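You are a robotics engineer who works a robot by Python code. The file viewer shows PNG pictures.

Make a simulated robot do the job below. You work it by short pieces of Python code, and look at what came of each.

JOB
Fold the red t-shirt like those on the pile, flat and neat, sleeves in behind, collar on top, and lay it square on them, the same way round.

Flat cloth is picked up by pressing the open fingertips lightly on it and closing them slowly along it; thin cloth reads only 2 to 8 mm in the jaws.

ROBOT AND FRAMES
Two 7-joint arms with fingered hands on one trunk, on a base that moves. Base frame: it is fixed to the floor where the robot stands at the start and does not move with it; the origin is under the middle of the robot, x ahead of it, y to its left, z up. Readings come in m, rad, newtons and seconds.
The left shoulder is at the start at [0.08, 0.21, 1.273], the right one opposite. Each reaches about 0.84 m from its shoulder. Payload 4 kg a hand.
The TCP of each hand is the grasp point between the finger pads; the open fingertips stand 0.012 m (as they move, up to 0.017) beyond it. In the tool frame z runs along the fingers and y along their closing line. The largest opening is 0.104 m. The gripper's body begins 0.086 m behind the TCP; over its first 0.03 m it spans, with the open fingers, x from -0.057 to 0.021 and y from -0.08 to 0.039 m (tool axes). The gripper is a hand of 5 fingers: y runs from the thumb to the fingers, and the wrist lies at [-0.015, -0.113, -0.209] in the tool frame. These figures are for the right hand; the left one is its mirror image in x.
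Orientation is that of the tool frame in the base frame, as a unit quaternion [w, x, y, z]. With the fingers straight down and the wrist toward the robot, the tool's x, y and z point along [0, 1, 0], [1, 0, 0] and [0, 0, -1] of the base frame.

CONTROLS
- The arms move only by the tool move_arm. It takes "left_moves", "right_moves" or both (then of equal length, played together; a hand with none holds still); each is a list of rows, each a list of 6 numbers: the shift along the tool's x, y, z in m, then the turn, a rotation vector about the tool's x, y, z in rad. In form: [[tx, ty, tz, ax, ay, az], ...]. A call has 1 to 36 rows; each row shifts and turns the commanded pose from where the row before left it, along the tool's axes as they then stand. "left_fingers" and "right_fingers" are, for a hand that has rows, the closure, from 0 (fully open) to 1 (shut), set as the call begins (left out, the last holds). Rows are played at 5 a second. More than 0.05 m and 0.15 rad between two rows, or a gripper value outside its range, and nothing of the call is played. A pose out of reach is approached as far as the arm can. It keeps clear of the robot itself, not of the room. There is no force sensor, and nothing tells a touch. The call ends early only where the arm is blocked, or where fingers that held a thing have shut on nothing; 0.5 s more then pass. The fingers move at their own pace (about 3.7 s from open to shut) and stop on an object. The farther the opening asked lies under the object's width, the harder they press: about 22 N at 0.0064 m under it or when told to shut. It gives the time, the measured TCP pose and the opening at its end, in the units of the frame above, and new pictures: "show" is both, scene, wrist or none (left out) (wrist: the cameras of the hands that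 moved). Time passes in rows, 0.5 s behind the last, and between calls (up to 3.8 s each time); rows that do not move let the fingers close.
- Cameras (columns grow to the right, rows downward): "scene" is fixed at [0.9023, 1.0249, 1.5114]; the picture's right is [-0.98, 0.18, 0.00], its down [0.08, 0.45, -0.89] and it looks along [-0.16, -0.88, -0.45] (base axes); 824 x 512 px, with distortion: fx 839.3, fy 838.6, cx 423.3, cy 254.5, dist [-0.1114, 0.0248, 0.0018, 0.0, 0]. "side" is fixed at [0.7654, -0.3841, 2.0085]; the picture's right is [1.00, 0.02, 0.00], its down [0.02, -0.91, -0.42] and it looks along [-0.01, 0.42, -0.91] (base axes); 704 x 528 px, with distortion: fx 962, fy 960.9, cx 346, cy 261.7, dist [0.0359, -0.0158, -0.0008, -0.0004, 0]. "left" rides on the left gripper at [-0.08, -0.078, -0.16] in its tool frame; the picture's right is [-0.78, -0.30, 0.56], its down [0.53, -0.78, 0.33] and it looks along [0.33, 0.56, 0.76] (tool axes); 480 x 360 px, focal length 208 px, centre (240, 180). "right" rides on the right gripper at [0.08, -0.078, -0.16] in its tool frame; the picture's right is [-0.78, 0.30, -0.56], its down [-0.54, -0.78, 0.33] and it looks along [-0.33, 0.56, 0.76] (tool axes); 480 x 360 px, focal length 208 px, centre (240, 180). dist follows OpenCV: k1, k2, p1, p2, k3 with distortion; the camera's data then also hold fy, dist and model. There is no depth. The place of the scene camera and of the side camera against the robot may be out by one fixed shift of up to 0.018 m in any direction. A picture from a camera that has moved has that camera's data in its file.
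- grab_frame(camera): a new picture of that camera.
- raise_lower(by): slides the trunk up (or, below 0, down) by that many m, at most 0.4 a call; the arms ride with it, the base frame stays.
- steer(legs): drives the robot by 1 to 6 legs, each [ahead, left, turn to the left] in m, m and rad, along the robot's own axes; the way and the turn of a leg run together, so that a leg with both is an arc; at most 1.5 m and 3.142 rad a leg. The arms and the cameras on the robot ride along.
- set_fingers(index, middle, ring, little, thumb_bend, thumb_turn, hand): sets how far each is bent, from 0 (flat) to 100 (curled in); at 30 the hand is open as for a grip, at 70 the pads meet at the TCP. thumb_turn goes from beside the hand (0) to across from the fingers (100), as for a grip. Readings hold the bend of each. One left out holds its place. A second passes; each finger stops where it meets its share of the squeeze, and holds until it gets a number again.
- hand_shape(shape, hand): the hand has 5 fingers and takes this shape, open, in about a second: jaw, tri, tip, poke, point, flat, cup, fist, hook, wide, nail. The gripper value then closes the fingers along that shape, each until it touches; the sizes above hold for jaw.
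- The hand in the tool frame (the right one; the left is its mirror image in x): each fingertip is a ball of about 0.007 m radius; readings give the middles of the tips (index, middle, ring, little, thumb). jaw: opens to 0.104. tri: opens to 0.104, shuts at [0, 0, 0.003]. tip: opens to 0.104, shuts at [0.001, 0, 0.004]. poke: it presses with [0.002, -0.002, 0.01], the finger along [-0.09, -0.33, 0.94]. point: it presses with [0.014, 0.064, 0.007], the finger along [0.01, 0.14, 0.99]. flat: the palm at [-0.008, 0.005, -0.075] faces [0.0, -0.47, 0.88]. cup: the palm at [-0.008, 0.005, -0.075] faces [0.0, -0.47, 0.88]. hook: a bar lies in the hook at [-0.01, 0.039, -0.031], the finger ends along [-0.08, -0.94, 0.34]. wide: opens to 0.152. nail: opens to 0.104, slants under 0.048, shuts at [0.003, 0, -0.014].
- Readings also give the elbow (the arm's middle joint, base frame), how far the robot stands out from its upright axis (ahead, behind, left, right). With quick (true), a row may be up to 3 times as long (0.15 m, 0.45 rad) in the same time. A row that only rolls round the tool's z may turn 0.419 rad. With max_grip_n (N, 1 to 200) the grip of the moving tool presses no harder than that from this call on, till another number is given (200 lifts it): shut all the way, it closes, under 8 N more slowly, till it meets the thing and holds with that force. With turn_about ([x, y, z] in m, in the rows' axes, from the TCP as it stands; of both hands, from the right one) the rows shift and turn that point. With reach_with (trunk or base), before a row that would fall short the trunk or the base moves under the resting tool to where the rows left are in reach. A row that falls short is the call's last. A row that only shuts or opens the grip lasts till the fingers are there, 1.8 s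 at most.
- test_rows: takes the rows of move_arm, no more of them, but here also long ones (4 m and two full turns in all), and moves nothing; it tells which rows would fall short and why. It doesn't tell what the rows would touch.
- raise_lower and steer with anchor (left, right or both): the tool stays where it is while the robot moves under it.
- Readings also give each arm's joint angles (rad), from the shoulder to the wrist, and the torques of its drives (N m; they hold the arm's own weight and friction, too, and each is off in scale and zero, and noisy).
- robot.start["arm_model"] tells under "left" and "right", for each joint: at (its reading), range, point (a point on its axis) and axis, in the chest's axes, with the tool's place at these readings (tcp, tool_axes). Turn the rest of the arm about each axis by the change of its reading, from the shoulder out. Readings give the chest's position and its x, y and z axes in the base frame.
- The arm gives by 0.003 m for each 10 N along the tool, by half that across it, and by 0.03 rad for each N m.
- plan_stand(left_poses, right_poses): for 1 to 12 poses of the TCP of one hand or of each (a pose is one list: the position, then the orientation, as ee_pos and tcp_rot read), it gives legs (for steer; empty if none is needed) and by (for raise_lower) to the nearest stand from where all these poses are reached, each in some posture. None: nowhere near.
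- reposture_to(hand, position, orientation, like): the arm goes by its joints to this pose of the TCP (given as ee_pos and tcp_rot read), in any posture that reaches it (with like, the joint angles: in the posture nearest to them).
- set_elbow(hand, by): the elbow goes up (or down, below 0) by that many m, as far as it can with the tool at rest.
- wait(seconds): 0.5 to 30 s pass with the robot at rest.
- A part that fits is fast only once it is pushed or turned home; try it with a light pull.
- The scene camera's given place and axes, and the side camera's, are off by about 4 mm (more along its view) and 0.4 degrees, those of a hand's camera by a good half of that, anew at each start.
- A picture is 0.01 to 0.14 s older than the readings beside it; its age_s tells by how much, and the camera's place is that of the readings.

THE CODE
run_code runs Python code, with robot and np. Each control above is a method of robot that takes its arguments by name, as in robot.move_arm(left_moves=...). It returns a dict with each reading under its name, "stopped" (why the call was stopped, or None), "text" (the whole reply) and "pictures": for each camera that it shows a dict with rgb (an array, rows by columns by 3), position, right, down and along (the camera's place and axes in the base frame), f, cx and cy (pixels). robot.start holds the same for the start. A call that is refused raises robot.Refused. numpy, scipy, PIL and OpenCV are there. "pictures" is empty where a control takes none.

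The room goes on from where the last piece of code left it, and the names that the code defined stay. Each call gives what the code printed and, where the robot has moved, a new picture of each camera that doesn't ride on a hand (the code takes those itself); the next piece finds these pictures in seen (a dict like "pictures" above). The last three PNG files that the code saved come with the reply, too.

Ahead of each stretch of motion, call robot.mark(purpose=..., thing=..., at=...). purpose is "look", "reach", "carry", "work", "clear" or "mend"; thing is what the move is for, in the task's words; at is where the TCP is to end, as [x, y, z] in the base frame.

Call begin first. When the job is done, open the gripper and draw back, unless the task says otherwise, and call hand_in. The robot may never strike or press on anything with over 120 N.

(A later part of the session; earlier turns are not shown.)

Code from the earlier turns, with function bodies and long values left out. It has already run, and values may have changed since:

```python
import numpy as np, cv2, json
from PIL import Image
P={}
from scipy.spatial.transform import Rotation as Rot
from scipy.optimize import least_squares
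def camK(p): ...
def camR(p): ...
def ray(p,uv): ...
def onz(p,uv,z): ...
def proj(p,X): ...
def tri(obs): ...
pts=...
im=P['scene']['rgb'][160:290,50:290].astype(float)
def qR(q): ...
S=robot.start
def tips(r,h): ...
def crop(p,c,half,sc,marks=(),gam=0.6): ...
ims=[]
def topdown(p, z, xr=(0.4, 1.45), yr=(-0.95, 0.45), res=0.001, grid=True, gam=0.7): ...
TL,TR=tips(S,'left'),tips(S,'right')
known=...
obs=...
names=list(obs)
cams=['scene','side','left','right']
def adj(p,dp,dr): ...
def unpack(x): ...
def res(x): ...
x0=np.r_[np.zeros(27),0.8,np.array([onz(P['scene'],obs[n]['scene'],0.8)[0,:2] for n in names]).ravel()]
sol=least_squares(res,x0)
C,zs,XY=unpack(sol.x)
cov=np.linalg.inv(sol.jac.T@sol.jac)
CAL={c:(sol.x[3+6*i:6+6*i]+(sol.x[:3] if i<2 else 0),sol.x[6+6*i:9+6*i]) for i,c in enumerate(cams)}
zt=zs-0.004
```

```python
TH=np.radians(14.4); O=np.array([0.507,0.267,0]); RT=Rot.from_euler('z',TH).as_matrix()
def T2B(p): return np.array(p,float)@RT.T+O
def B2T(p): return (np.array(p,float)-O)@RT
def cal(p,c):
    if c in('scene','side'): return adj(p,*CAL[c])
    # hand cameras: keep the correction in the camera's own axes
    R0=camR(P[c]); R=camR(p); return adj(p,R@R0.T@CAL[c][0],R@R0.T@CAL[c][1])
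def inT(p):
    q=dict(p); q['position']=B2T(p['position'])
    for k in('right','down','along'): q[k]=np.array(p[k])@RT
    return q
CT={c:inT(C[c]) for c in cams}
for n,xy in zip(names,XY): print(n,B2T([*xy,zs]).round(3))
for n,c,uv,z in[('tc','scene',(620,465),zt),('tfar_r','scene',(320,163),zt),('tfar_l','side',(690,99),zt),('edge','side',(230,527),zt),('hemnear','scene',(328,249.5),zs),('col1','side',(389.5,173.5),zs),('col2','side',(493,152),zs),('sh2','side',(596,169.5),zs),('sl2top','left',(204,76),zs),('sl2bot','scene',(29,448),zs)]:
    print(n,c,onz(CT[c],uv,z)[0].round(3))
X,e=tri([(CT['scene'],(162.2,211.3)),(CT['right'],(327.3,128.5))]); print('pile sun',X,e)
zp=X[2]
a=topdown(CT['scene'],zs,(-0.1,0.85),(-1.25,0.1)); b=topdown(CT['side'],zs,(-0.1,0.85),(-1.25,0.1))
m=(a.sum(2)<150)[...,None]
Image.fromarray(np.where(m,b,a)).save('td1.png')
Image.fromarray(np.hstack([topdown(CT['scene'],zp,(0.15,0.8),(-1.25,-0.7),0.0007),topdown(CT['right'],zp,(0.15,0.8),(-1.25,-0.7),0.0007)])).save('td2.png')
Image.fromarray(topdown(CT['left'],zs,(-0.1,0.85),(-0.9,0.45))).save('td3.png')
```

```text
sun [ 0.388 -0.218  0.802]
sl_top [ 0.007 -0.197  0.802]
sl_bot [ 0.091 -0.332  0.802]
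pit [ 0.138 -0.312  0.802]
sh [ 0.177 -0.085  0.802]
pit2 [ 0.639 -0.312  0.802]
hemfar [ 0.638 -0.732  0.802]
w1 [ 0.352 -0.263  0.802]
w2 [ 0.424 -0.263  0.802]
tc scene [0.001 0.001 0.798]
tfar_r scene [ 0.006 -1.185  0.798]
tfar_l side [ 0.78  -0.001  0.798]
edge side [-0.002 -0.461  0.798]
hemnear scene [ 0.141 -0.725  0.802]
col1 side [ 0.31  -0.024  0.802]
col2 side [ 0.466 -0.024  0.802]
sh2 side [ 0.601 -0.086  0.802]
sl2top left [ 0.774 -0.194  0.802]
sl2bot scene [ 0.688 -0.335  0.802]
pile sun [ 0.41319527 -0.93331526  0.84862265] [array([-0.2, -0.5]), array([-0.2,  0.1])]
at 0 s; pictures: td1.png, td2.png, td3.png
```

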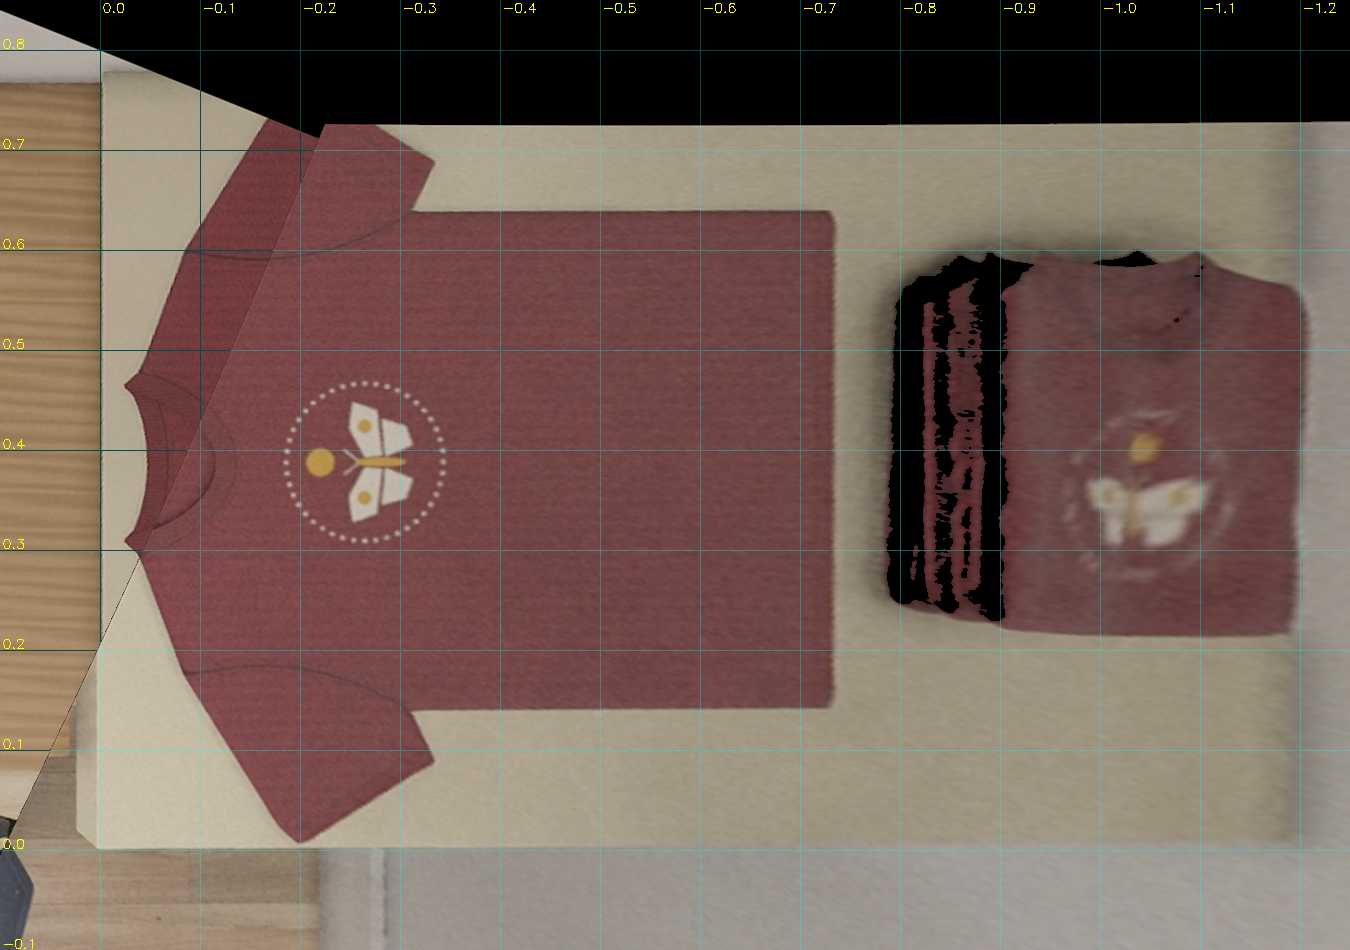

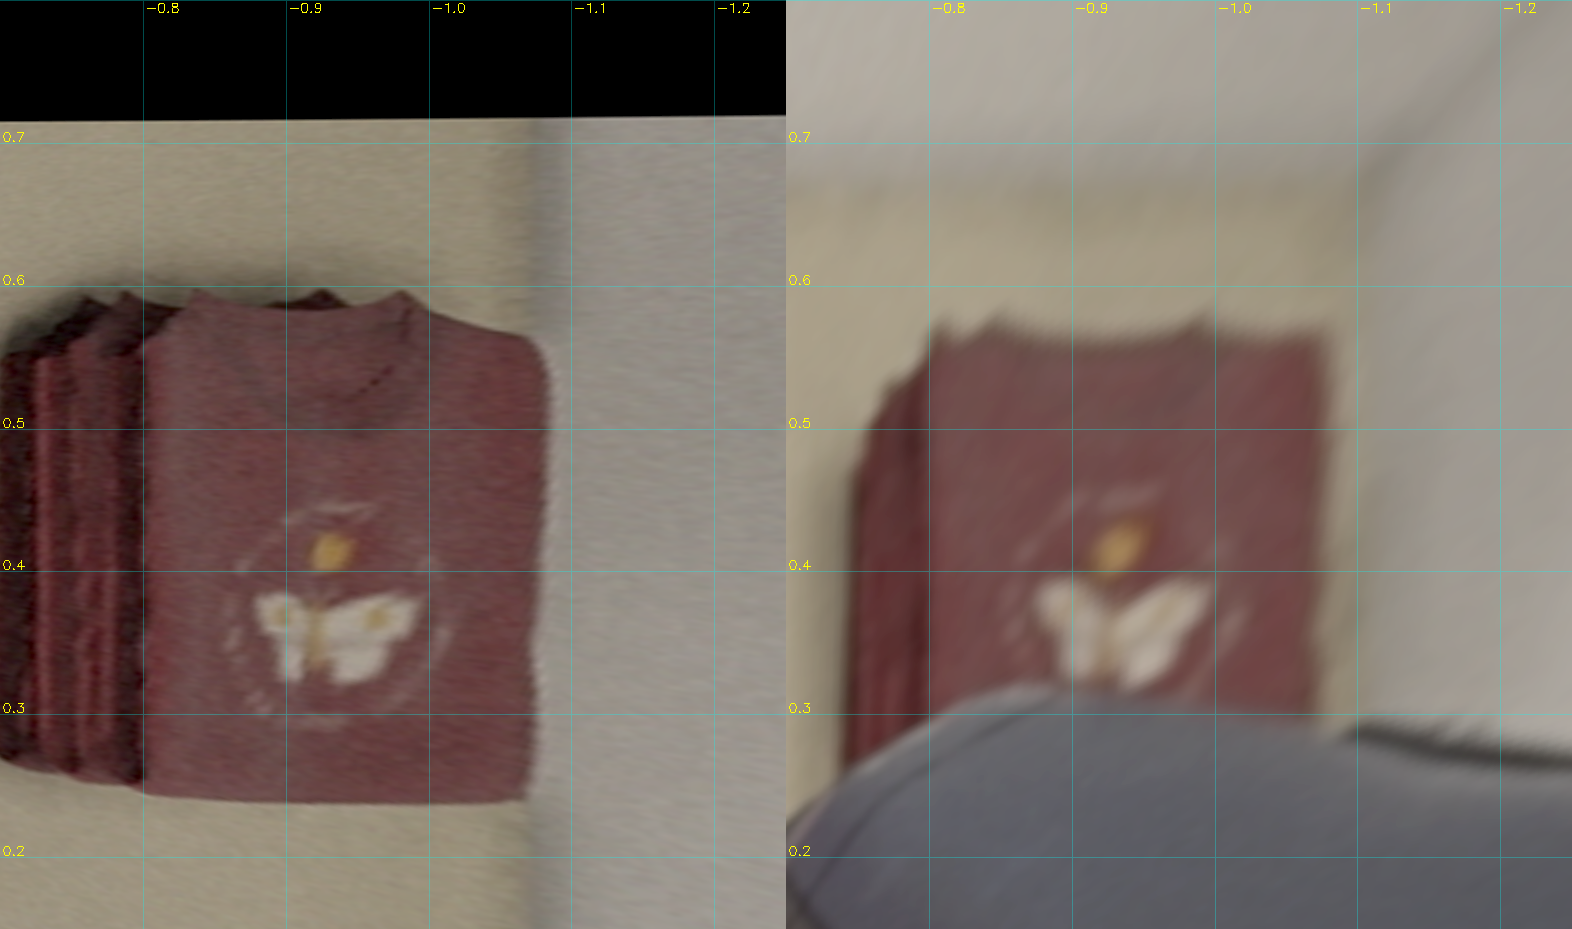

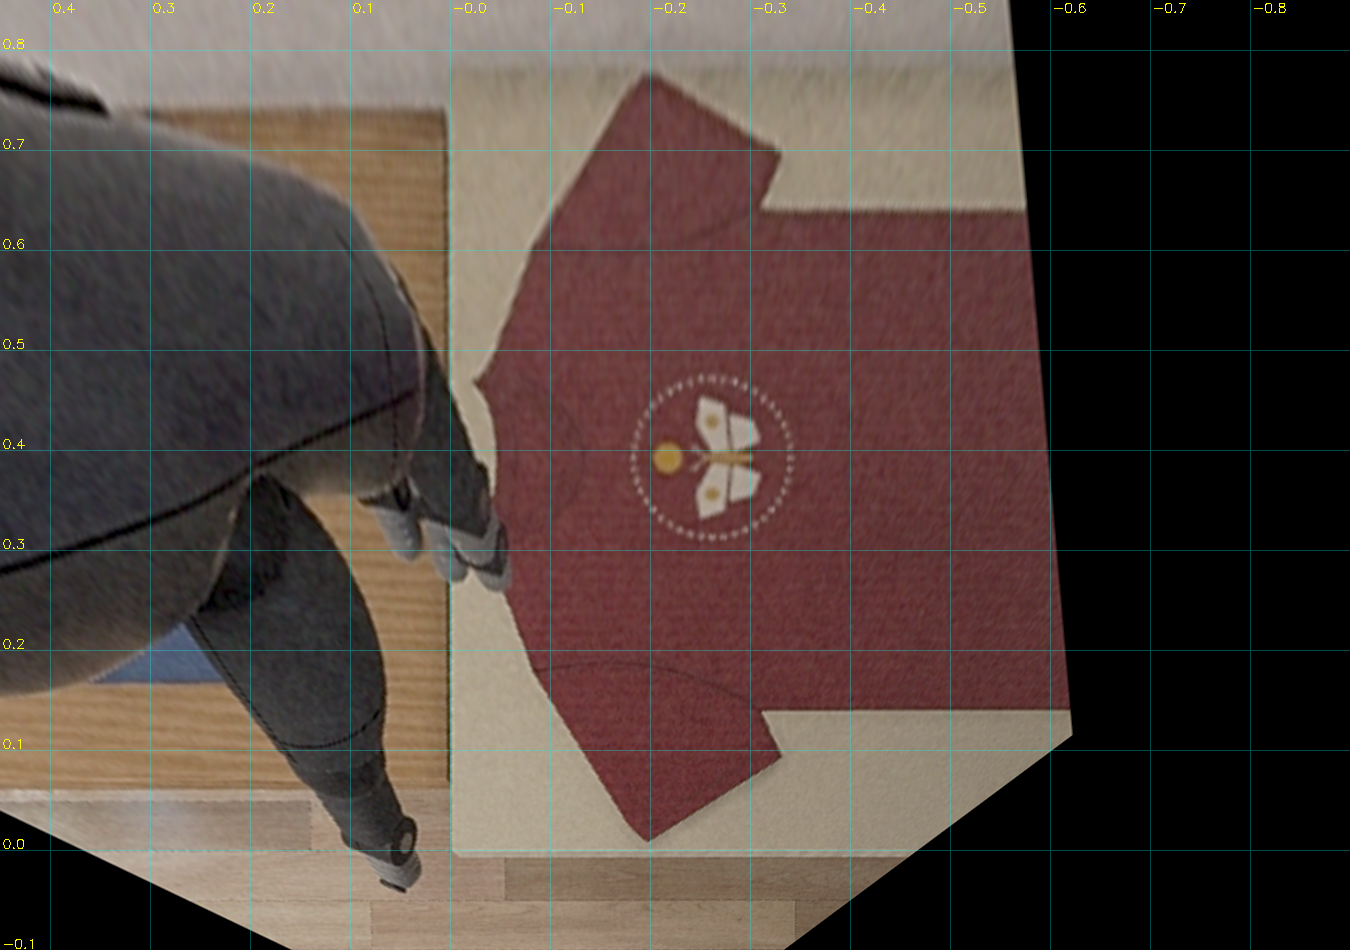

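```python
import time,os,shutil,importlib.util
print(os.cpu_count(), shutil.which('gcc'), shutil.which('cc'), [m for m in('numba','matplotlib') if importlib.util.find_spec(m)])
for n,o in{'baseFL':dict(left=(424,321),side=(2,346)),'a':dict(scene=(677,487),left=(424,321))}.items():
    print(n,tri([(C[c],uv) for c,uv in o.items()]))
for z in(0.15,0.2,0.25,0.3):
    print(z,'L',onz(C['left'],[(424,321),(418,358),(478,300)],z).round(3)[:,:2].tolist(),'R',onz(C['right'],[(70,309),(80,358),(0,292)],z).round(3)[:,:2].tolist(),'scene',onz(C['scene'],[(677,487),(759,474),(795,486),(662,510)],z).round(3)[:,:2].tolist(),'side',onz(C['side'],[(10,346),(85,428),(88,526)],z).round(3)[:,:2].tolist())
Image.fromarray(np.hstack([crop(P['scene'],(680,430),150,3),crop(P['side'],(100,400),150,3)])).save('a.png')
```

```text
2 None None []
baseFL (array([0.3199075 , 0.07919018, 0.76255361]), [array([31.4, 20.2]), array([ 25.4, -12.2])])
a (array([0.31946157, 0.10214471, 0.57863667]), [array([-1.8, -0.1]), array([0.4, 1.5])])
0.15 L [[0.256, 0.106], [0.168, 0.19], [0.269, -0.07]] R [[0.255, -0.103], [0.135, -0.223], [0.243, 0.109]] scene [[0.05, -0.323], [-0.166, -0.325], [-0.23, -0.269], [0.116, -0.259]] side [[0.071, 0.277], [0.245, 0.111], [0.277, -0.076]]
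0.2 L [[0.264, 0.105], [0.18, 0.185], [0.276, -0.062]] R [[0.262, -0.102], [0.147, -0.216], [0.25, 0.101]] scene [[0.081, -0.274], [-0.127, -0.275], [-0.189, -0.221], [0.145, -0.212]] side [[0.09, 0.26], [0.259, 0.097], [0.29, -0.084]]
0.25 L [[0.271, 0.105], [0.192, 0.181], [0.283, -0.055]] R [[0.268, -0.101], [0.158, -0.21], [0.257, 0.092]] scene [[0.112, -0.224], [-0.088, -0.226], [-0.147, -0.173], [0.173, -0.165]] side [[0.108, 0.242], [0.273, 0.084], [0.303, -0.093]]
0.3 L [[0.279, 0.104], [0.203, 0.176], [0.29, -0.047]] R [[0.274, -0.1], [0.17, -0.203], [0.263, 0.083]] scene [[0.143, -0.174], [-0.049, -0.176], [-0.106, -0.125], [0.202, -0.117]] side [[0.127, 0.224], [0.287, 0.071], [0.316, -0.101]]
at 0 s; pictures: a.png
```

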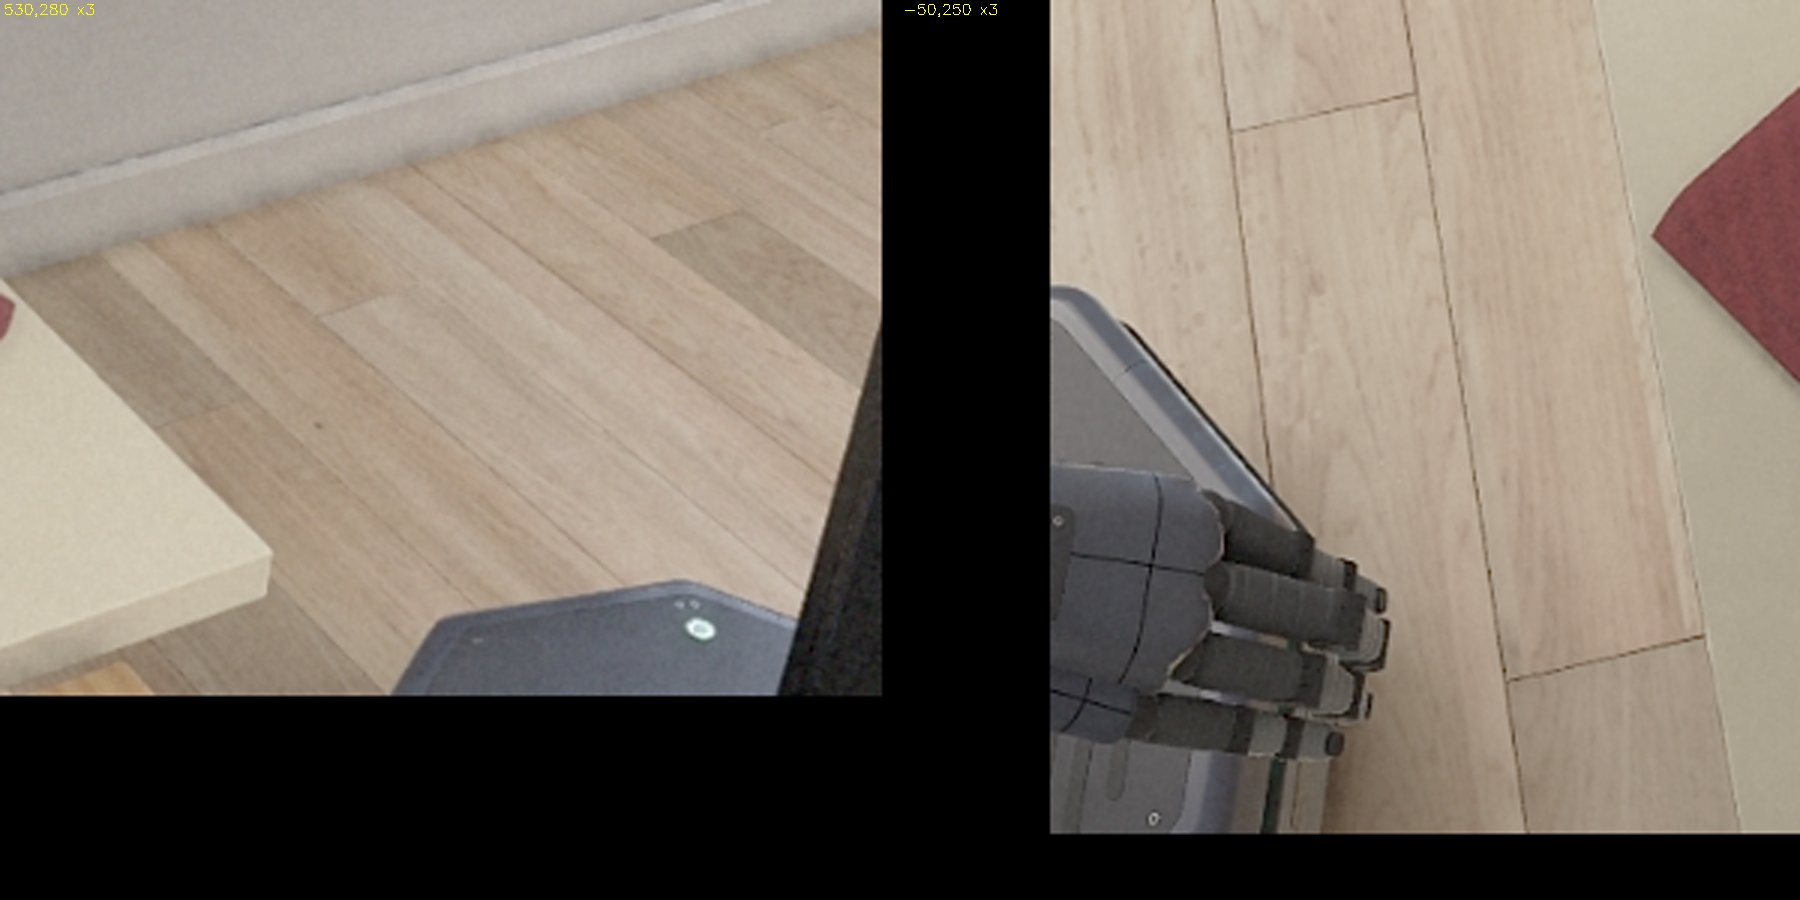

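```python
from scipy.spatial.transform import Slerp
from scipy.interpolate import CubicSpline, PchipInterpolator
last=robot.start
R0=np.array([[0,1,0],[1,0,0],[0,0,-1.]]).T
def oriT(yaw=0,tilt=0,roll=0):
    # table frame; tilt>0: fingers point forward
    return Rot.from_euler('z',yaw,degrees=True).as_matrix()@Rot.from_euler('y',-tilt,degrees=True).as_matrix()@Rot.from_euler('x',roll,degrees=True).as_matrix()@R0
def Rq(R):
    q=Rot.from_matrix(R).as_quat(); return [q[3],q[0],q[1],q[2]]
def poseT(r,h): return B2T(r[h+'_ee_pos']),RT.T@qR(r[h+'_tcp_rot'])
def baseT(r):
    x,y,a=r['robot x, y, heading']; p=B2T([x,y,0]); return p[0],p[1],a-TH
def legto(r,u,v,hd):
    u0,v0,a0=baseT(r); d=np.array([u-u0,v-v0]); c,s=np.cos(a0),np.sin(a0)
    d=np.array([c*d[0]+s*d[1],-s*d[0]+c*d[1]]); t=hd-a0
    V=np.eye(2) if abs(t)<1e-4 else np.array([[np.sin(t),-(1-np.cos(t))],[1-np.cos(t),np.sin(t)]])/t
    return [*map(float,np.linalg.solve(V,d)),float(t)]
def status(r):
    print('t',r['time_s'],'stopped',r['stopped'],'base',np.round(baseT(r),3),'chest z',r['chest position'][2])
    for h in('left','right'):
        p,R=poseT(r,h)
        print(' ',h,p.round(4),'z',R[:,2].round(3),'y',R[:,1].round(3),'gap',r[h+'_finger_gap'],'elbow',B2T(r[h+'_elbow']).round(3),'q',r[h+'_joint angles'])
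def posB(p,R): return [*map(float,T2B(p)),*map(float,Rq(RT@R))]
L=[posB([0.245,-0.09,0.81],oriT()),posB([0.36,-0.09,1.05],oriT(0,10)),posB([0.06,-0.09,0.82],oriT(0,25)),posB([0.345,-0.09,0.82],oriT(0,-20)),posB([0.1,-0.09,1.05],oriT(0,0))]
Rr=[posB([0.245,-0.695,0.81],oriT()),posB([0.36,-0.695,1.05],oriT(0,10)),posB([0.06,-0.695,0.82],oriT(0,25)),posB([0.345,-0.695,0.82],oriT(0,-20)),posB([0.1,-0.695,1.05],oriT(0,0))]
print(robot.plan_stand(left_poses=L,right_poses=Rr))
print(np.round(baseT(last),3),legto(last,-0.30,-0.392,0))
robot.mark(purpose='reach',thing='red t-shirt',at=list(map(float,T2B([0.245,-0.09,0.81]))))
last=robot.steer(legs=[legto(last,-0.30,-0.392,0)])
status(last); print(last['text'])
```

```text
{'stopped': None, 'text': 'legs: [[0.375, -0.15, 0.0], [0.0, 0.0, 0.262]]\nby: -0.1', 'legs': [[0.375, -0.15, 0.0], [0.0, 0.0, 0.262]], 'by': -0.1, 'pictures': {}}
[-0.561 -0.129 -0.254] [0.29253628434628054, -0.22839169659640543, 0.2543274122871835]
t 2.8 stopped None base [-0.297 -0.394  0.007] chest z 1.273
  left [ 0.2082 -0.2199  1.0788] z [-0.002  0.006 -1.   ] y [ 1.     0.002 -0.002] gap 0.1037 elbow [-0.064 -0.376  1.097] q [-0.834, 0.981, 1.002, 1.934, -0.667, -1.717, -0.581]
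  right [ 0.1736 -0.5548  1.0777] z [-0.005  0.006 -1.   ] y [ 1.     0.005 -0.005] gap 0.1037 elbow [-0.041 -0.814  1.144] q [0.813, 1.15, -1.222, 2.063, 0.752, -1.709, 0.93]
time_s: 2.8
left_ee_pos: [0.7633, 0.1058, 1.0788]
left_tcp_rot: [-0.003, 0.612, 0.791, 0.001]
left_finger_gap: 0.1037
left_shape: jaw
left_bend: [30.0, 30.0, 30.0, 30.0, 30.0, 97.0]
left_fingertips: [[-0.0064, 0.0579, 0.0025], [0.011, 0.0585, 0.0037], [0.0274, 0.0594, -0.0002], [0.0436, 0.0566, -0.0192], [-0.0003, -0.0595, 0.0023]]
left_joint angles: [-0.834, 0.981, 1.002, 1.934, -0.667, -1.717, -0.581]
left_joint torques: [-0.18, 6.98, -2.86, 2.91, 0.37, 0.45, 0.03]
left_elbow: [0.539, -0.113, 1.097]
right_ee_pos: [0.8131, -0.2272, 1.0777]
right_tcp_rot: [-0.004, 0.611, 0.792, 0.0]
right_finger_gap: 0.1037
right_shape: jaw
right_bend: [30.0, 30.0, 30.0, 30.0, 30.0, 97.0]
right_fingertips: [[0.0058, 0.0581, 0.003], [-0.0117, 0.0597, 0.0036], [-0.0277, 0.0595, 0.0002], [-0.0432, 0.0573, -0.0188], [-0.0003, -0.0587, 0.0021]]
right_joint angles: [0.813, 1.15, -1.222, 2.063, 0.752, -1.709, 0.93]
right_joint torques: [-0.08, 8.39, 4.14, 1.26, -0.53, 0.52, -0.04]
right_elbow: [0.67, -0.532, 1.144]
trunk travel left (down, up): [-0.648, 0.192]
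robot x, y, heading: [0.3169, -0.1884, 0.258]
stands out: [0.58, 0.27, 0.3, 0.49]
chest position: [0.3243, -0.1904, 1.273]
chest axes: [[0.9675, 0.2528, -0.0034], [-0.2528, 0.9675, 0.0015], [0.0036, -0.0006, 1.0]]
at 3 s; pictures: scene, side
```

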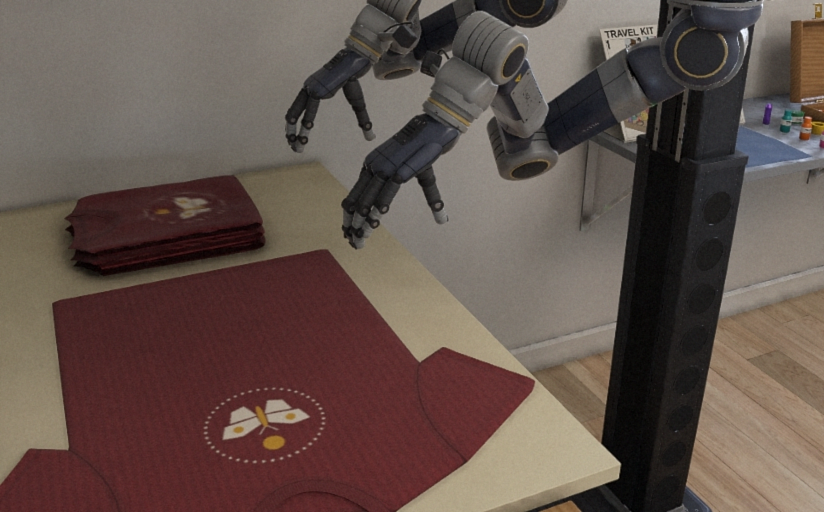

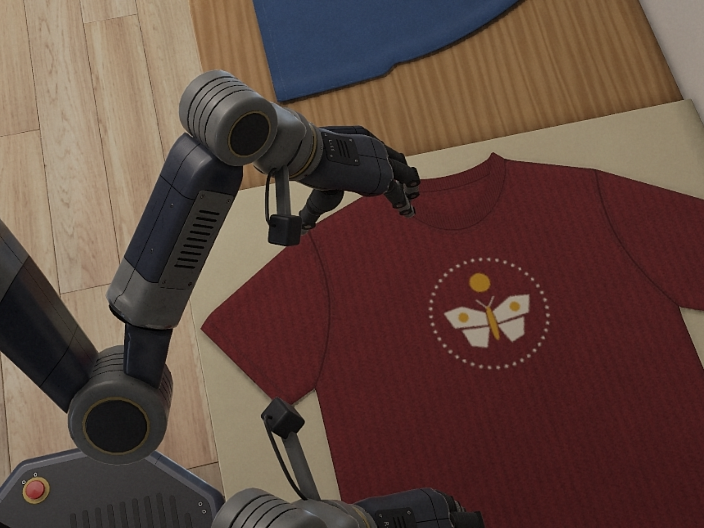

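```python
def grab(c):
    p=robot.grab_frame(camera=c)['pictures'][c]; return inT(cal(p,c))
P1={c:grab(c) for c in cams}
Image.fromarray(np.hstack([cv2.resize(P1[c]['rgb'],None,fx=2,fy=2,interpolation=cv2.INTER_CUBIC) for c in('left','right')])).save('a.png')
Image.fromarray(topdown(P1['left'],zs,(-0.1,0.85),(-1.25,0.1))).save('td1.png')
Image.fromarray(topdown(P1['right'],zs,(-0.1,0.85),(-1.25,0.1))).save('td2.png')
cmd={h:poseT(last,h) for h in('left','right')}
def rows_for(start,poses):
    p,R=start; out=[]
    for q,Q in poses:
        out.append([*map(float,R.T@(np.array(q)-p)),*map(float,Rot.from_matrix(R.T@Q).as_rotvec())]); p,R=np.array(q,float),Q
    return out
def test(left=None,right=None):
    kw={}
    if left: kw['left_moves']=rows_for(cmd['left'],left)
    if right: kw['right_moves']=rows_for(cmd['right'],right)
    r=robot.test_rows(**kw); return r
seq=[(0.245,0.81,0),(0.36,1.05,10),(0.06,0.82,25),(0.06,0.9,25),(0.345,0.81,0),(0.1,1.05,0),(0.345,0.82,-20)]
r=test([([u,-0.09,z],oriT(0,t)) for u,z,t in seq],[([u,-0.695,z],oriT(0,t)) for u,z,t in seq]); print(r)
```

```text
{'stopped': None, 'text': 'right hand would fall short: row 4 (row 4: the arm would meet the other arm; short by 0.031 m and 0.0 rad; another posture of the arm reaches the last pose; with reach_with the robot looks for a place from which the rows are in reach)\nleft fingertips at the last pose, as now bent (base frame): [[0.915, 0.274, 0.798], [0.911, 0.29, 0.797], [0.909, 0.307, 0.8], [0.909, 0.323, 0.819], [0.807, 0.252, 0.839]]\nright fingertips at the last pose, as now bent (base frame): [[1.063, -0.301, 0.799], [1.068, -0.317, 0.798], [1.073, -0.334, 0.802], [1.081, -0.347, 0.821], [0.958, -0.334, 0.84]]', 'right hand would fall short': 'row 4 (row 4: the arm would meet the other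 arm; short by 0.031 m and 0.0 rad; another posture of the arm reaches the last pose; with reach_with the robot looks for a place from which the rows are in reach)', 'left fingertips at the last pose, as now bent (base frame)': [[0.915, 0.274, 0.798], [0.911, 0.29, 0.797], [0.909, 0.307, 0.8], [0.909, 0.323, 0.819], [0.807, 0.252, 0.839]], 'right fingertips at the last pose, as now bent (base frame)': [[1.063, -0.301, 0.799], [1.068, -0.317, 0.798], [1.073, -0.334, 0.802], [1.081, -0.347, 0.821], [0.958, -0.334, 0.84]], 'pictures': {}}
at 3 s; pictures: scene, side, a.png, td1.png, td2.png
```

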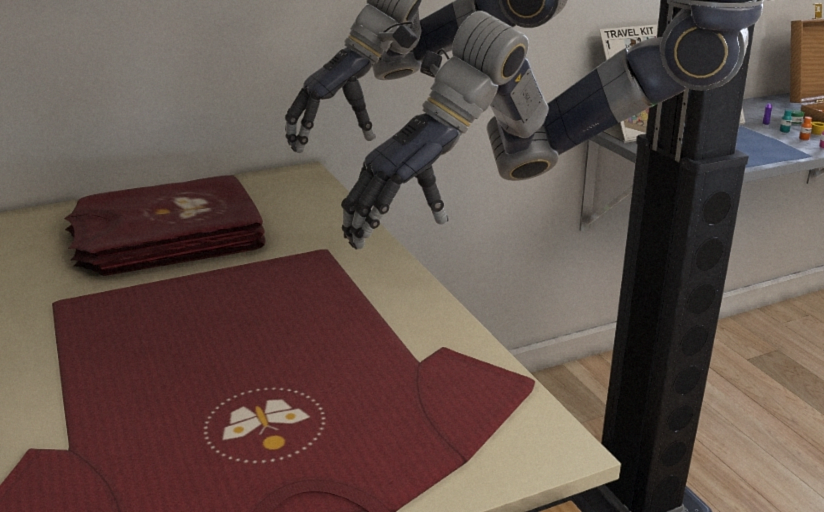

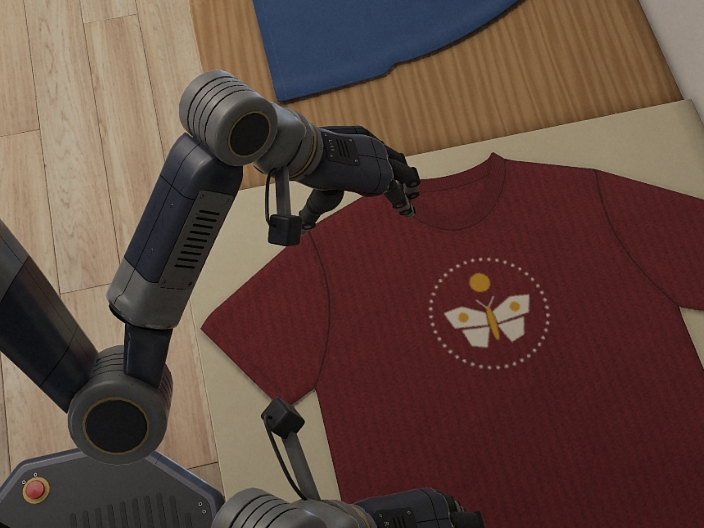

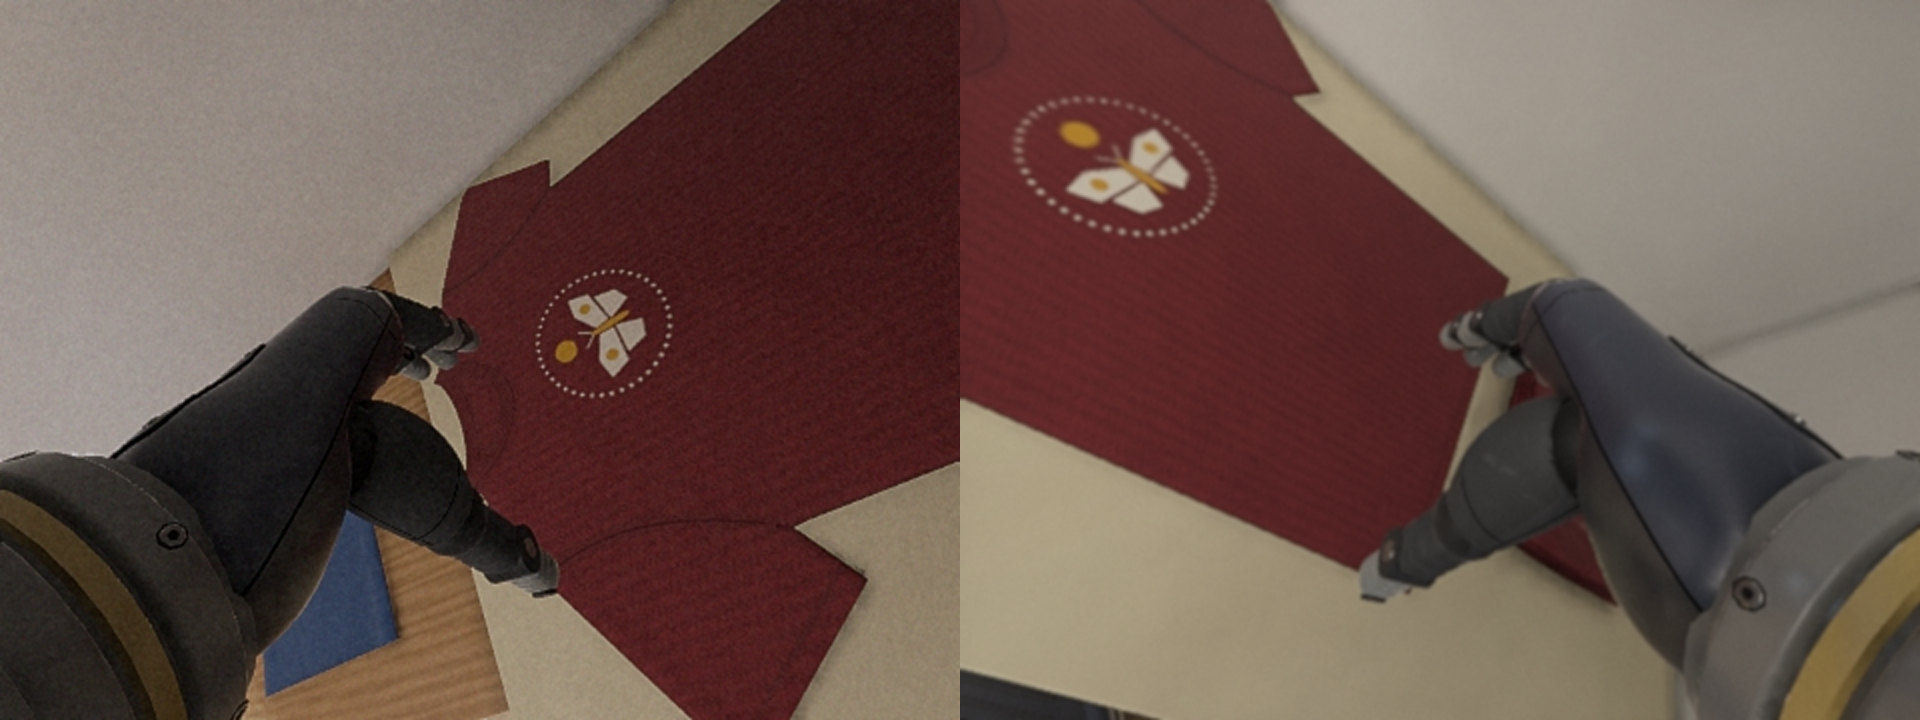

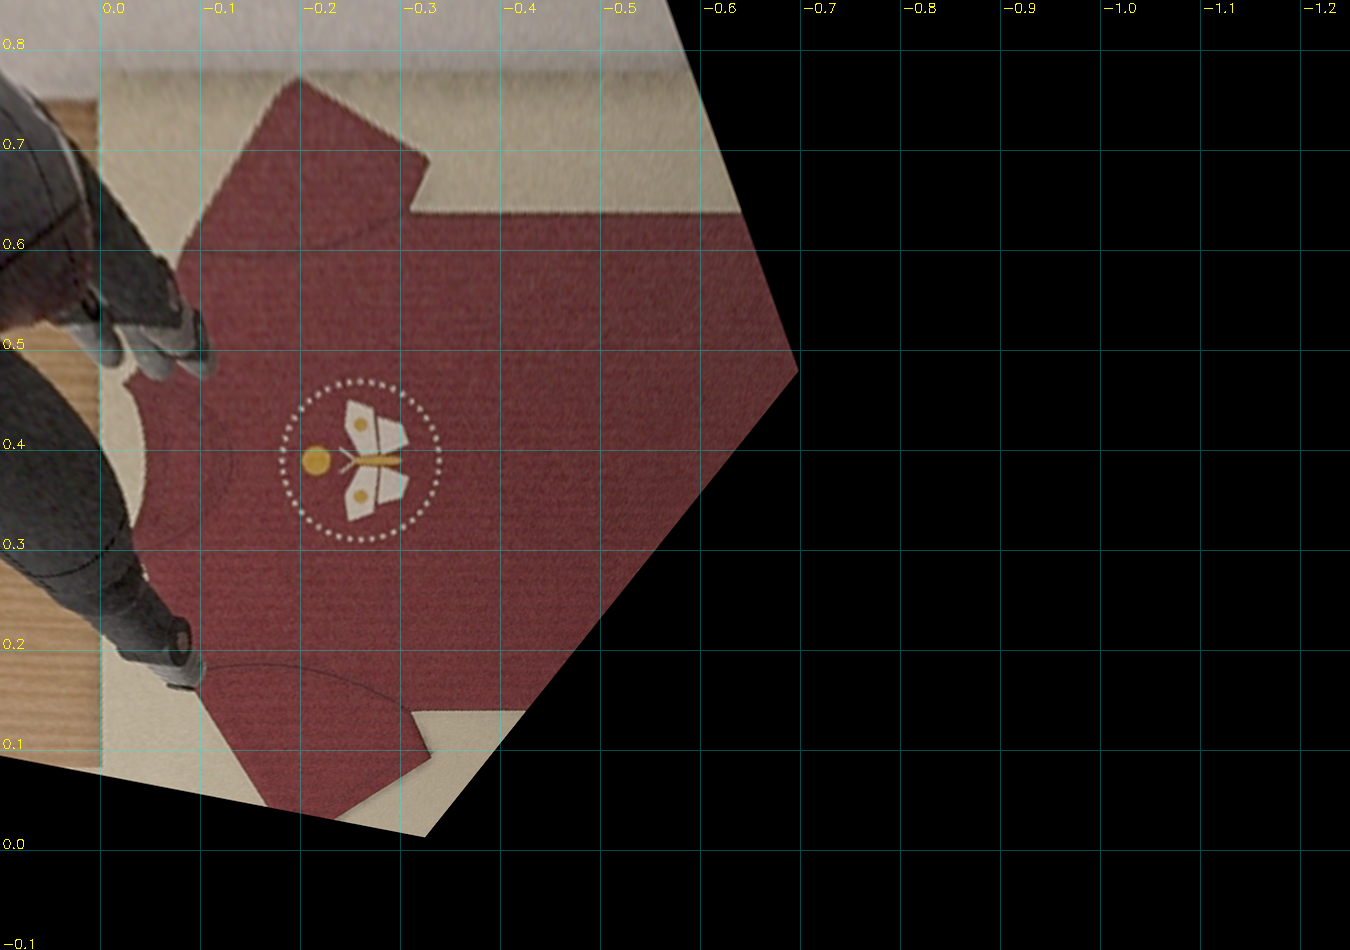

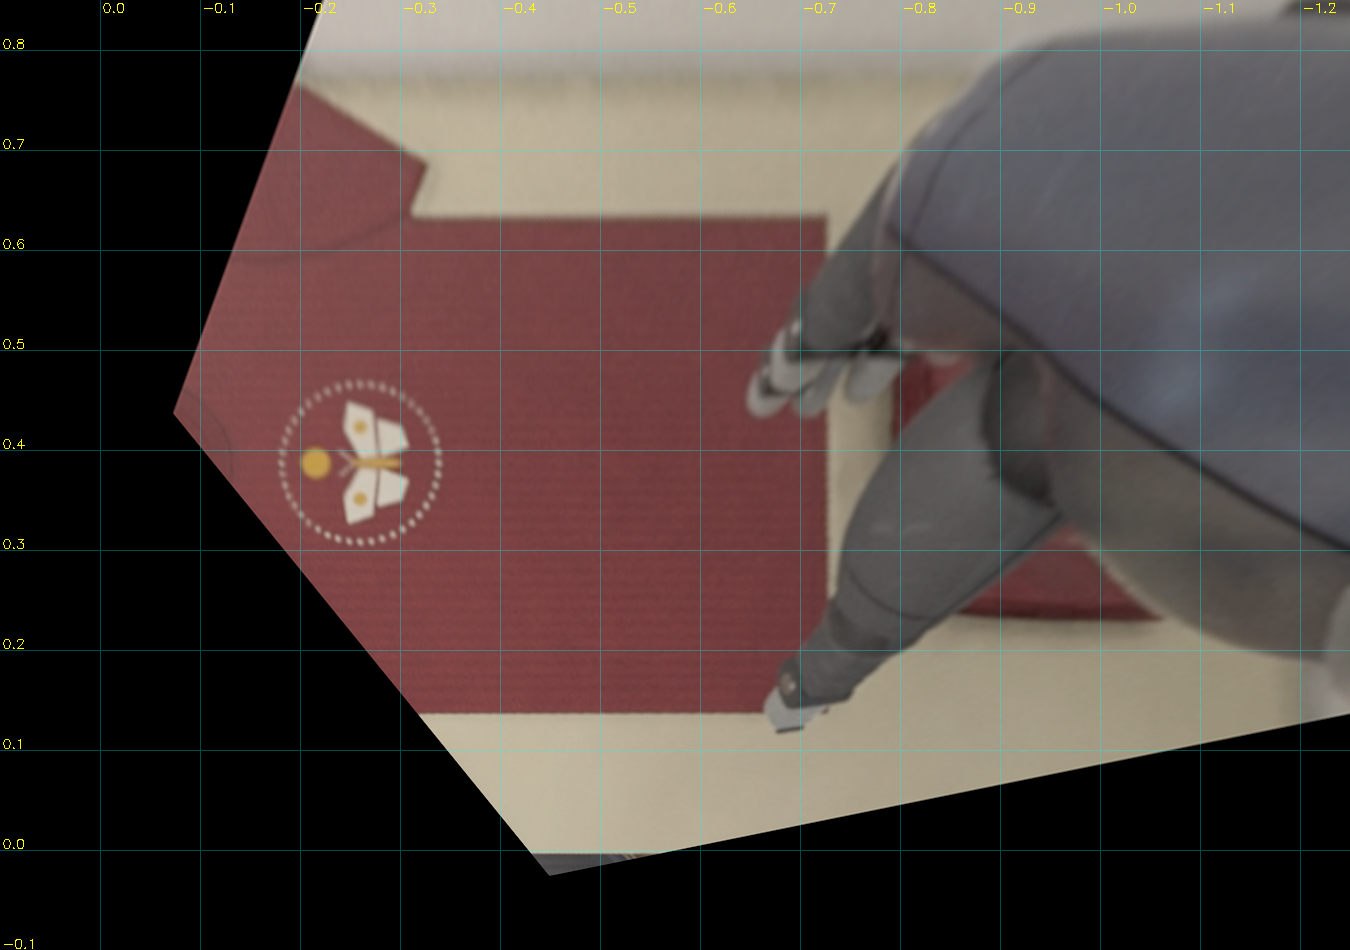

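```python
AM=robot.start['arm_model']
def fk(h,q):
    m=AM[h]; R=np.eye(3); t=np.zeros(3); pts=[]
    for i in range(7):
        a=np.array(m['axis'][i]);a=a/np.linalg.norm(a);p=np.array(m['point'][i])
        pts.append(R@p+t)
        Ri=Rot.from_rotvec(a*(q[i]-m['at'][i])).as_matrix()
        t=t+R@(p-Ri@p); R=R@Ri
    A=np.array(m['tool_axes']).T;u,s,vt=np.linalg.svd(A)
    return R@np.array(m['tcp'])+t,R@(u@vt),np.array(pts)
def chestT(r): return B2T(r['chest position']),RT.T@np.array(r['chest axes']).T
def fkT(h,q,ch):
    p,R,pts=fk(h,q); return ch[0]+ch[1]@p,ch[1]@R,ch[0]+pts@ch[1].T
def ik(h,p,R,ch,q0,el=None,w=0.01):
    rg=np.array(AM[h]['range'])
    def f(q):
        a,A,pts=fkT(h,q,ch); r=[(a-p)*10,Rot.from_matrix(R.T@A).as_rotvec()*2,(q-q0)*w]
        if el is not None: r.append((pts[3]-el)*0.2)
        return np.concatenate(r)
    s=least_squares(f,np.clip(q0,rg[:,0]+.03,rg[:,1]-.03),bounds=(rg[:,0]+.02,rg[:,1]-.02))
    a,A,pts=fkT(h,s.x,ch); return s.x,np.linalg.norm(a-p),pts
ch=chestT(last)
print(fkT('left',last['left_joint angles'],ch)[0],fkT('left',last['left_joint angles'],ch)[2].round(3))
for h,v,sg in(('left',-0.09,1),('right',-0.695,-1)):
    q=np.array(last['right_joint angles'])*(np.array([1,1,1,1,1,1,1]) if h=='right' else np.array([-1,1,-1,1,-1,1,-1]))
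    q=np.array([0.3*-1,1.0,1.0,1.5,-0.7,-1.3,-0.6]) if False else q
    print(h,'mirror',fkT(h,q,ch)[0].round(3),fkT(h,q,ch)[2][3].round(3))
    for name,q in(('now',np.array(last[h+'_joint angles'])),):
        for u,z,t in [(0.245,0.9,0)]+seq:
            q,e,pts=ik(h,np.array([u,v,z]),oriT(0,t),ch,q)
            print(h,name,(u,z,t),q.round(2),round(e,4),'el',pts[3].round(2),'wr',pts[5].round(2))
for uu in(0.06,0.09,0.12):
    seq2=[(0.245,0.81,0),(0.36,1.05,10),(uu,0.82,20),(uu,0.86,20),(uu+.285,0.81,0),(uu+.04,1.05,0),(uu+.285,0.82,-20)]
    print(uu,test([([u,-0.09,z],oriT(0,t)) for u,z,t in seq2],[([u,-0.695,z],oriT(0,t)) for u,z,t in seq2])['text'].split('left fingertips')[0])
```

```text
[ 0.2051858  -0.21880056  1.07965127] [[-0.215 -0.186  1.343]
 [-0.215 -0.186  1.273]
 [-0.164 -0.241  1.223]
 [-0.063 -0.377  1.097]
 [-0.025 -0.316  1.163]
 [ 0.092 -0.205  1.289]
 [ 0.134 -0.205  1.233]]
left mirror [ 0.17  -0.164  1.079] [-0.041 -0.395  1.144]
left now (0.245, 0.9, 0) [-0.53  0.71  1.28  1.56 -0.21 -1.3  -0.84] 0.0 el [-0.06 -0.3   1.04] wr [ 0.13 -0.08  1.11]
left now (0.245, 0.81, 0) [-0.53  0.6   1.36  1.35 -0.09 -1.05 -0.89] 0.0 el [-0.08 -0.29  1.02] wr [ 0.13 -0.07  1.02]
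left now (0.36, 1.05, 10) [-0.33  1.1   1.07  1.35 -0.4  -1.31 -0.78] 0.0 el [ 0.03 -0.29  1.13] wr [ 0.21 -0.07  1.24]
left now (0.06, 0.82, 25) [-0.64  0.8   2.55  1.8   0.52 -1.61 -2.09] 0.0051 el [-0.04 -0.33  1.08] wr [-0.13 -0.07  0.97]
left now (0.06, 0.9, 25) [-0.68  0.92  2.5   2.08  0.49 -1.72 -1.96] 0.0 el [-0.03 -0.35  1.1 ] wr [-0.13 -0.07  1.04]
left now (0.345, 0.81, 0) [-0.26  1.12  1.8   0.88 -0.68 -0.73 -1.15] 0.0 el [ 0.04 -0.27  1.15] wr [ 0.23 -0.07  1.02]
left now (0.1, 1.05, 0) [-0.61  1.5   1.6   2.22 -0.85 -1.61 -1.6 ] 0.0 el [ 0.02 -0.37  1.25] wr [-0.01 -0.07  1.26]
left now (0.345, 0.82, -20) [-0.02  1.15  1.44  0.42 -1.13 -0.97 -0.49] 0.0 el [ 0.06 -0.21  1.15] wr [ 0.31 -0.08  1.06]
right mirror [ 0.171 -0.554  1.079] [-0.04  -0.815  1.144]
right now (0.245, 0.9, 0) [ 1.19  0.91 -1.53  1.57  0.65 -1.01  0.44] 0.0 el [-0.14 -0.83  1.09] wr [ 0.13 -0.71  1.11]
right now (0.245, 0.81, 0) [ 1.18  0.77 -1.61  1.37  0.54 -0.78  0.4 ] 0.0 el [-0.15 -0.81  1.06] wr [ 0.13 -0.71  1.02]
right now (0.36, 1.05, 10) [ 0.9   1.23 -1.27  1.37  0.84 -1.02  0.45] 0.0 el [-0.05 -0.84  1.17] wr [ 0.21 -0.71  1.24]
right now (0.06, 0.82, 25) [ 1.85  1.1  -2.55  1.84 -0.84 -0.42  1.83] 0.0229 el [-0.3  -0.87  1.15] wr [-0.09 -0.72  0.99]
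right now (0.06, 0.9, 25) [ 1.85  1.31 -2.55  2.11 -0.75 -0.56  1.83] 0.0121 el [-0.3  -0.89  1.21] wr [-0.11 -0.71  1.06]
right now (0.345, 0.81, 0) [ 0.71  1.2  -1.97  0.9   1.08 -0.44  0.62] 0.0 el [-0.01 -0.8   1.17] wr [ 0.23 -0.71  1.02]
right now (0.1, 1.05, 0) [ 1.59  1.72 -1.71  2.24  1.12 -0.89  0.86] 0.0 el [-0.24 -0.9   1.32] wr [-0.01 -0.71  1.26]
right now (0.345, 0.82, -20) [ 0.44  1.18 -1.6   0.45  1.4  -0.91  0.05] 0.0 el [ 0.03 -0.74  1.16] wr [ 0.31 -0.71  1.06]
0.06 every row is in reach

0.09 left hand would fall short: row 7 (row 7: joint 4 at its end (1 is at the shoulder); short by 0.005 m and 0.0 rad; the last pose is in reach with the trunk moved by -0.05 m; with reach_with the robot looks for a place from which the rows are in reach)

0.12 left hand would fall short: row 7 (row 7: joint 4 at its end (1 is at the shoulder); short by 0.03 m and 0.035 rad; the last pose is in reach with the trunk moved by -0.15 m; with reach_with the robot looks for a place from which the rows are in reach)
right hand would fall short: row 7 (row 7: joint 4 at its end (1 is at the shoulder); short by 0.026 m and 0.035 rad; the last pose is in reach with the trunk moved by -0.15 m; with reach_with the robot looks for a place from which the rows are in reach)
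at 3 s; pictures: scene, side
```

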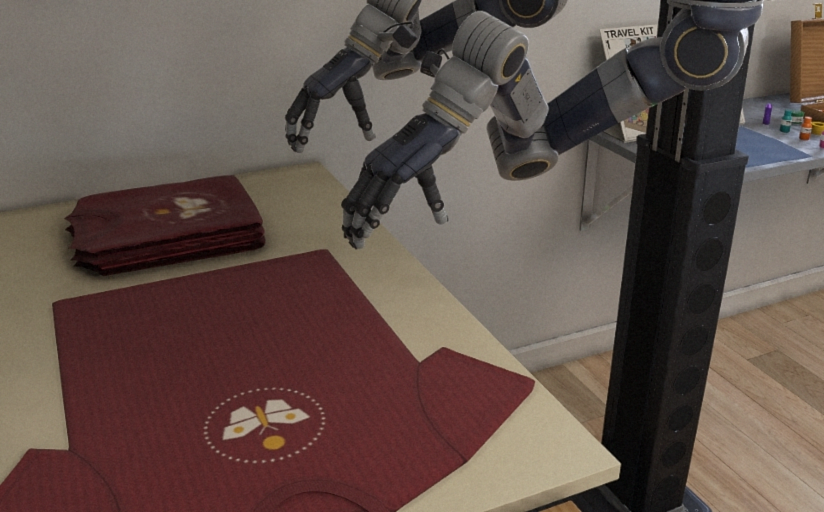

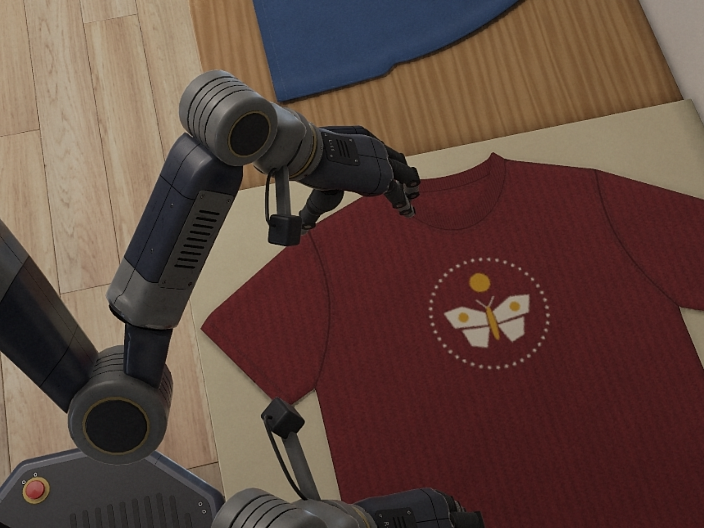

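```python
def ease(n,a=1.0):
    t=np.arange(1,n+1)/n; return a*(3*t*t-2*t**3)+(1-a)*t
def line(h,p,R,n,a=0.7,start=None):
    p0,Ra=start if start is not None else cmd[h]; sl=Slerp([0,1],Rot.from_matrix([Ra,R]))
    return [(p0+(np.array(p)-p0)*s,sl(min(s,1)).as_matrix()) for s in ease(n,a)]
def go(left=None,right=None,lf=None,rf=None,show='none',**kw):
    global last
    if left: kw['left_moves']=rows_for(cmd['left'],left)
    if right: kw['right_moves']=rows_for(cmd['right'],right)
    if lf is not None: kw['left_fingers']=lf
    if rf is not None: kw['right_fingers']=rf
    r=robot.move_arm(show=show,**kw); last=r
    for h,ps in(('left',left),('right',right)):
        if ps: cmd[h]=(np.array(ps[-1][0],float),ps[-1][1])
    status(r)
    for h in('left','right'):
        p,R=poseT(r,h)
        print('  err',h,((p-cmd[h][0])*1000).round(1),Rot.from_matrix(R@cmd[h][1].T).as_rotvec().round(3),'tq',r[h+'_joint torques'])
    if r['stopped']: print(r['text'])
    return r
def tipsT(r,h): return B2T(tips(r,h))
def mark(purpose,p,thing='red t-shirt'): robot.mark(purpose=purpose,thing=thing,at=[float(x) for x in T2B(p)])
vL,vR,u1=-0.088,-0.692,0.245
mark('reach',[u1,vL,0.815])
r=go(line('left',[u1,vL,0.84],oriT(),10),line('right',[u1,vR,0.84],oriT(),10),0.48,0.48)
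for h in('left','right'): print(h,r[h+'_fingertips'],r[h+'_bend']); print(tipsT(r,h).round(4))
P2={c:grab(c) for c in cams}
Image.fromarray(np.hstack([cv2.resize(P2[c]['rgb'],None,fx=2,fy=2,interpolation=cv2.INTER_CUBIC) for c in('left','right')])).save('a.png')
Image.fromarray(np.hstack([topdown(P2['left'],zs,(0.05,0.7),(-0.45,0.05),0.0007),topdown(P2['right'],zs,(0.05,0.7),(-0.95,-0.45),0.0007)])).save('td1.png')
```

```text
t 5.9 stopped None base [-0.297 -0.394  0.007] chest z 1.2733
  left [ 0.2433 -0.0868  0.8405] z [ 0.002  0.001 -1.   ] y [1.    0.002 0.002] gap 0.0534 elbow [-0.08  -0.289  1.026] q [-0.539, 0.616, 1.339, 1.442, -0.117, -1.145, -0.871]
  right [ 0.2442 -0.6908  0.8418] z [ 0.002  0.001 -1.   ] y [ 1.    -0.003  0.002] gap 0.0541 elbow [-0.151 -0.816  1.069] q [1.196, 0.817, -1.611, 1.466, 0.559, -0.864, 0.443]
  err left [-1.7  1.2  0.5] [ 0.001 -0.002  0.002] tq [-0.15, 5.69, -1.96, 5.67, 0.6, 0.34, -0.03]
  err right [-0.8  1.2  1.8] [ 0.001 -0.002 -0.003] tq [-0.06, 8.11, 3.81, 3.78, -0.16, 0.84, -0.11]
left [[-0.0059, 0.0339, 0.004], [0.0109, 0.0343, 0.0047], [0.027, 0.0344, -0.0003], [0.0428, 0.0362, -0.0119], [-0.0003, -0.034, 0.0028]] [49.0, 49.0, 49.0, 49.0, 50.0, 100.0]
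[[ 0.2772 -0.0926  0.8365]
 [ 0.2775 -0.0758  0.8359]
 [ 0.2776 -0.0597  0.8409]
 [ 0.2793 -0.0439  0.8525]
 [ 0.2093 -0.0872  0.8376]]
right [[0.0062, 0.0342, 0.0035], [-0.0114, 0.0345, 0.0041], [-0.0264, 0.0353, 0.0003], [-0.0423, 0.036, -0.0127], [0.0005, -0.0349, 0.0033]] [49.0, 49.0, 49.0, 49.0, 49.0, 100.0]
[[ 0.2784 -0.6847  0.8384]
 [ 0.2786 -0.7023  0.8377]
 [ 0.2794 -0.7173  0.8415]
 [ 0.28   -0.7333  0.8545]
 [ 0.2093 -0.6902  0.8384]]
at 6 s; pictures: scene, side, a.png, td1.png
```

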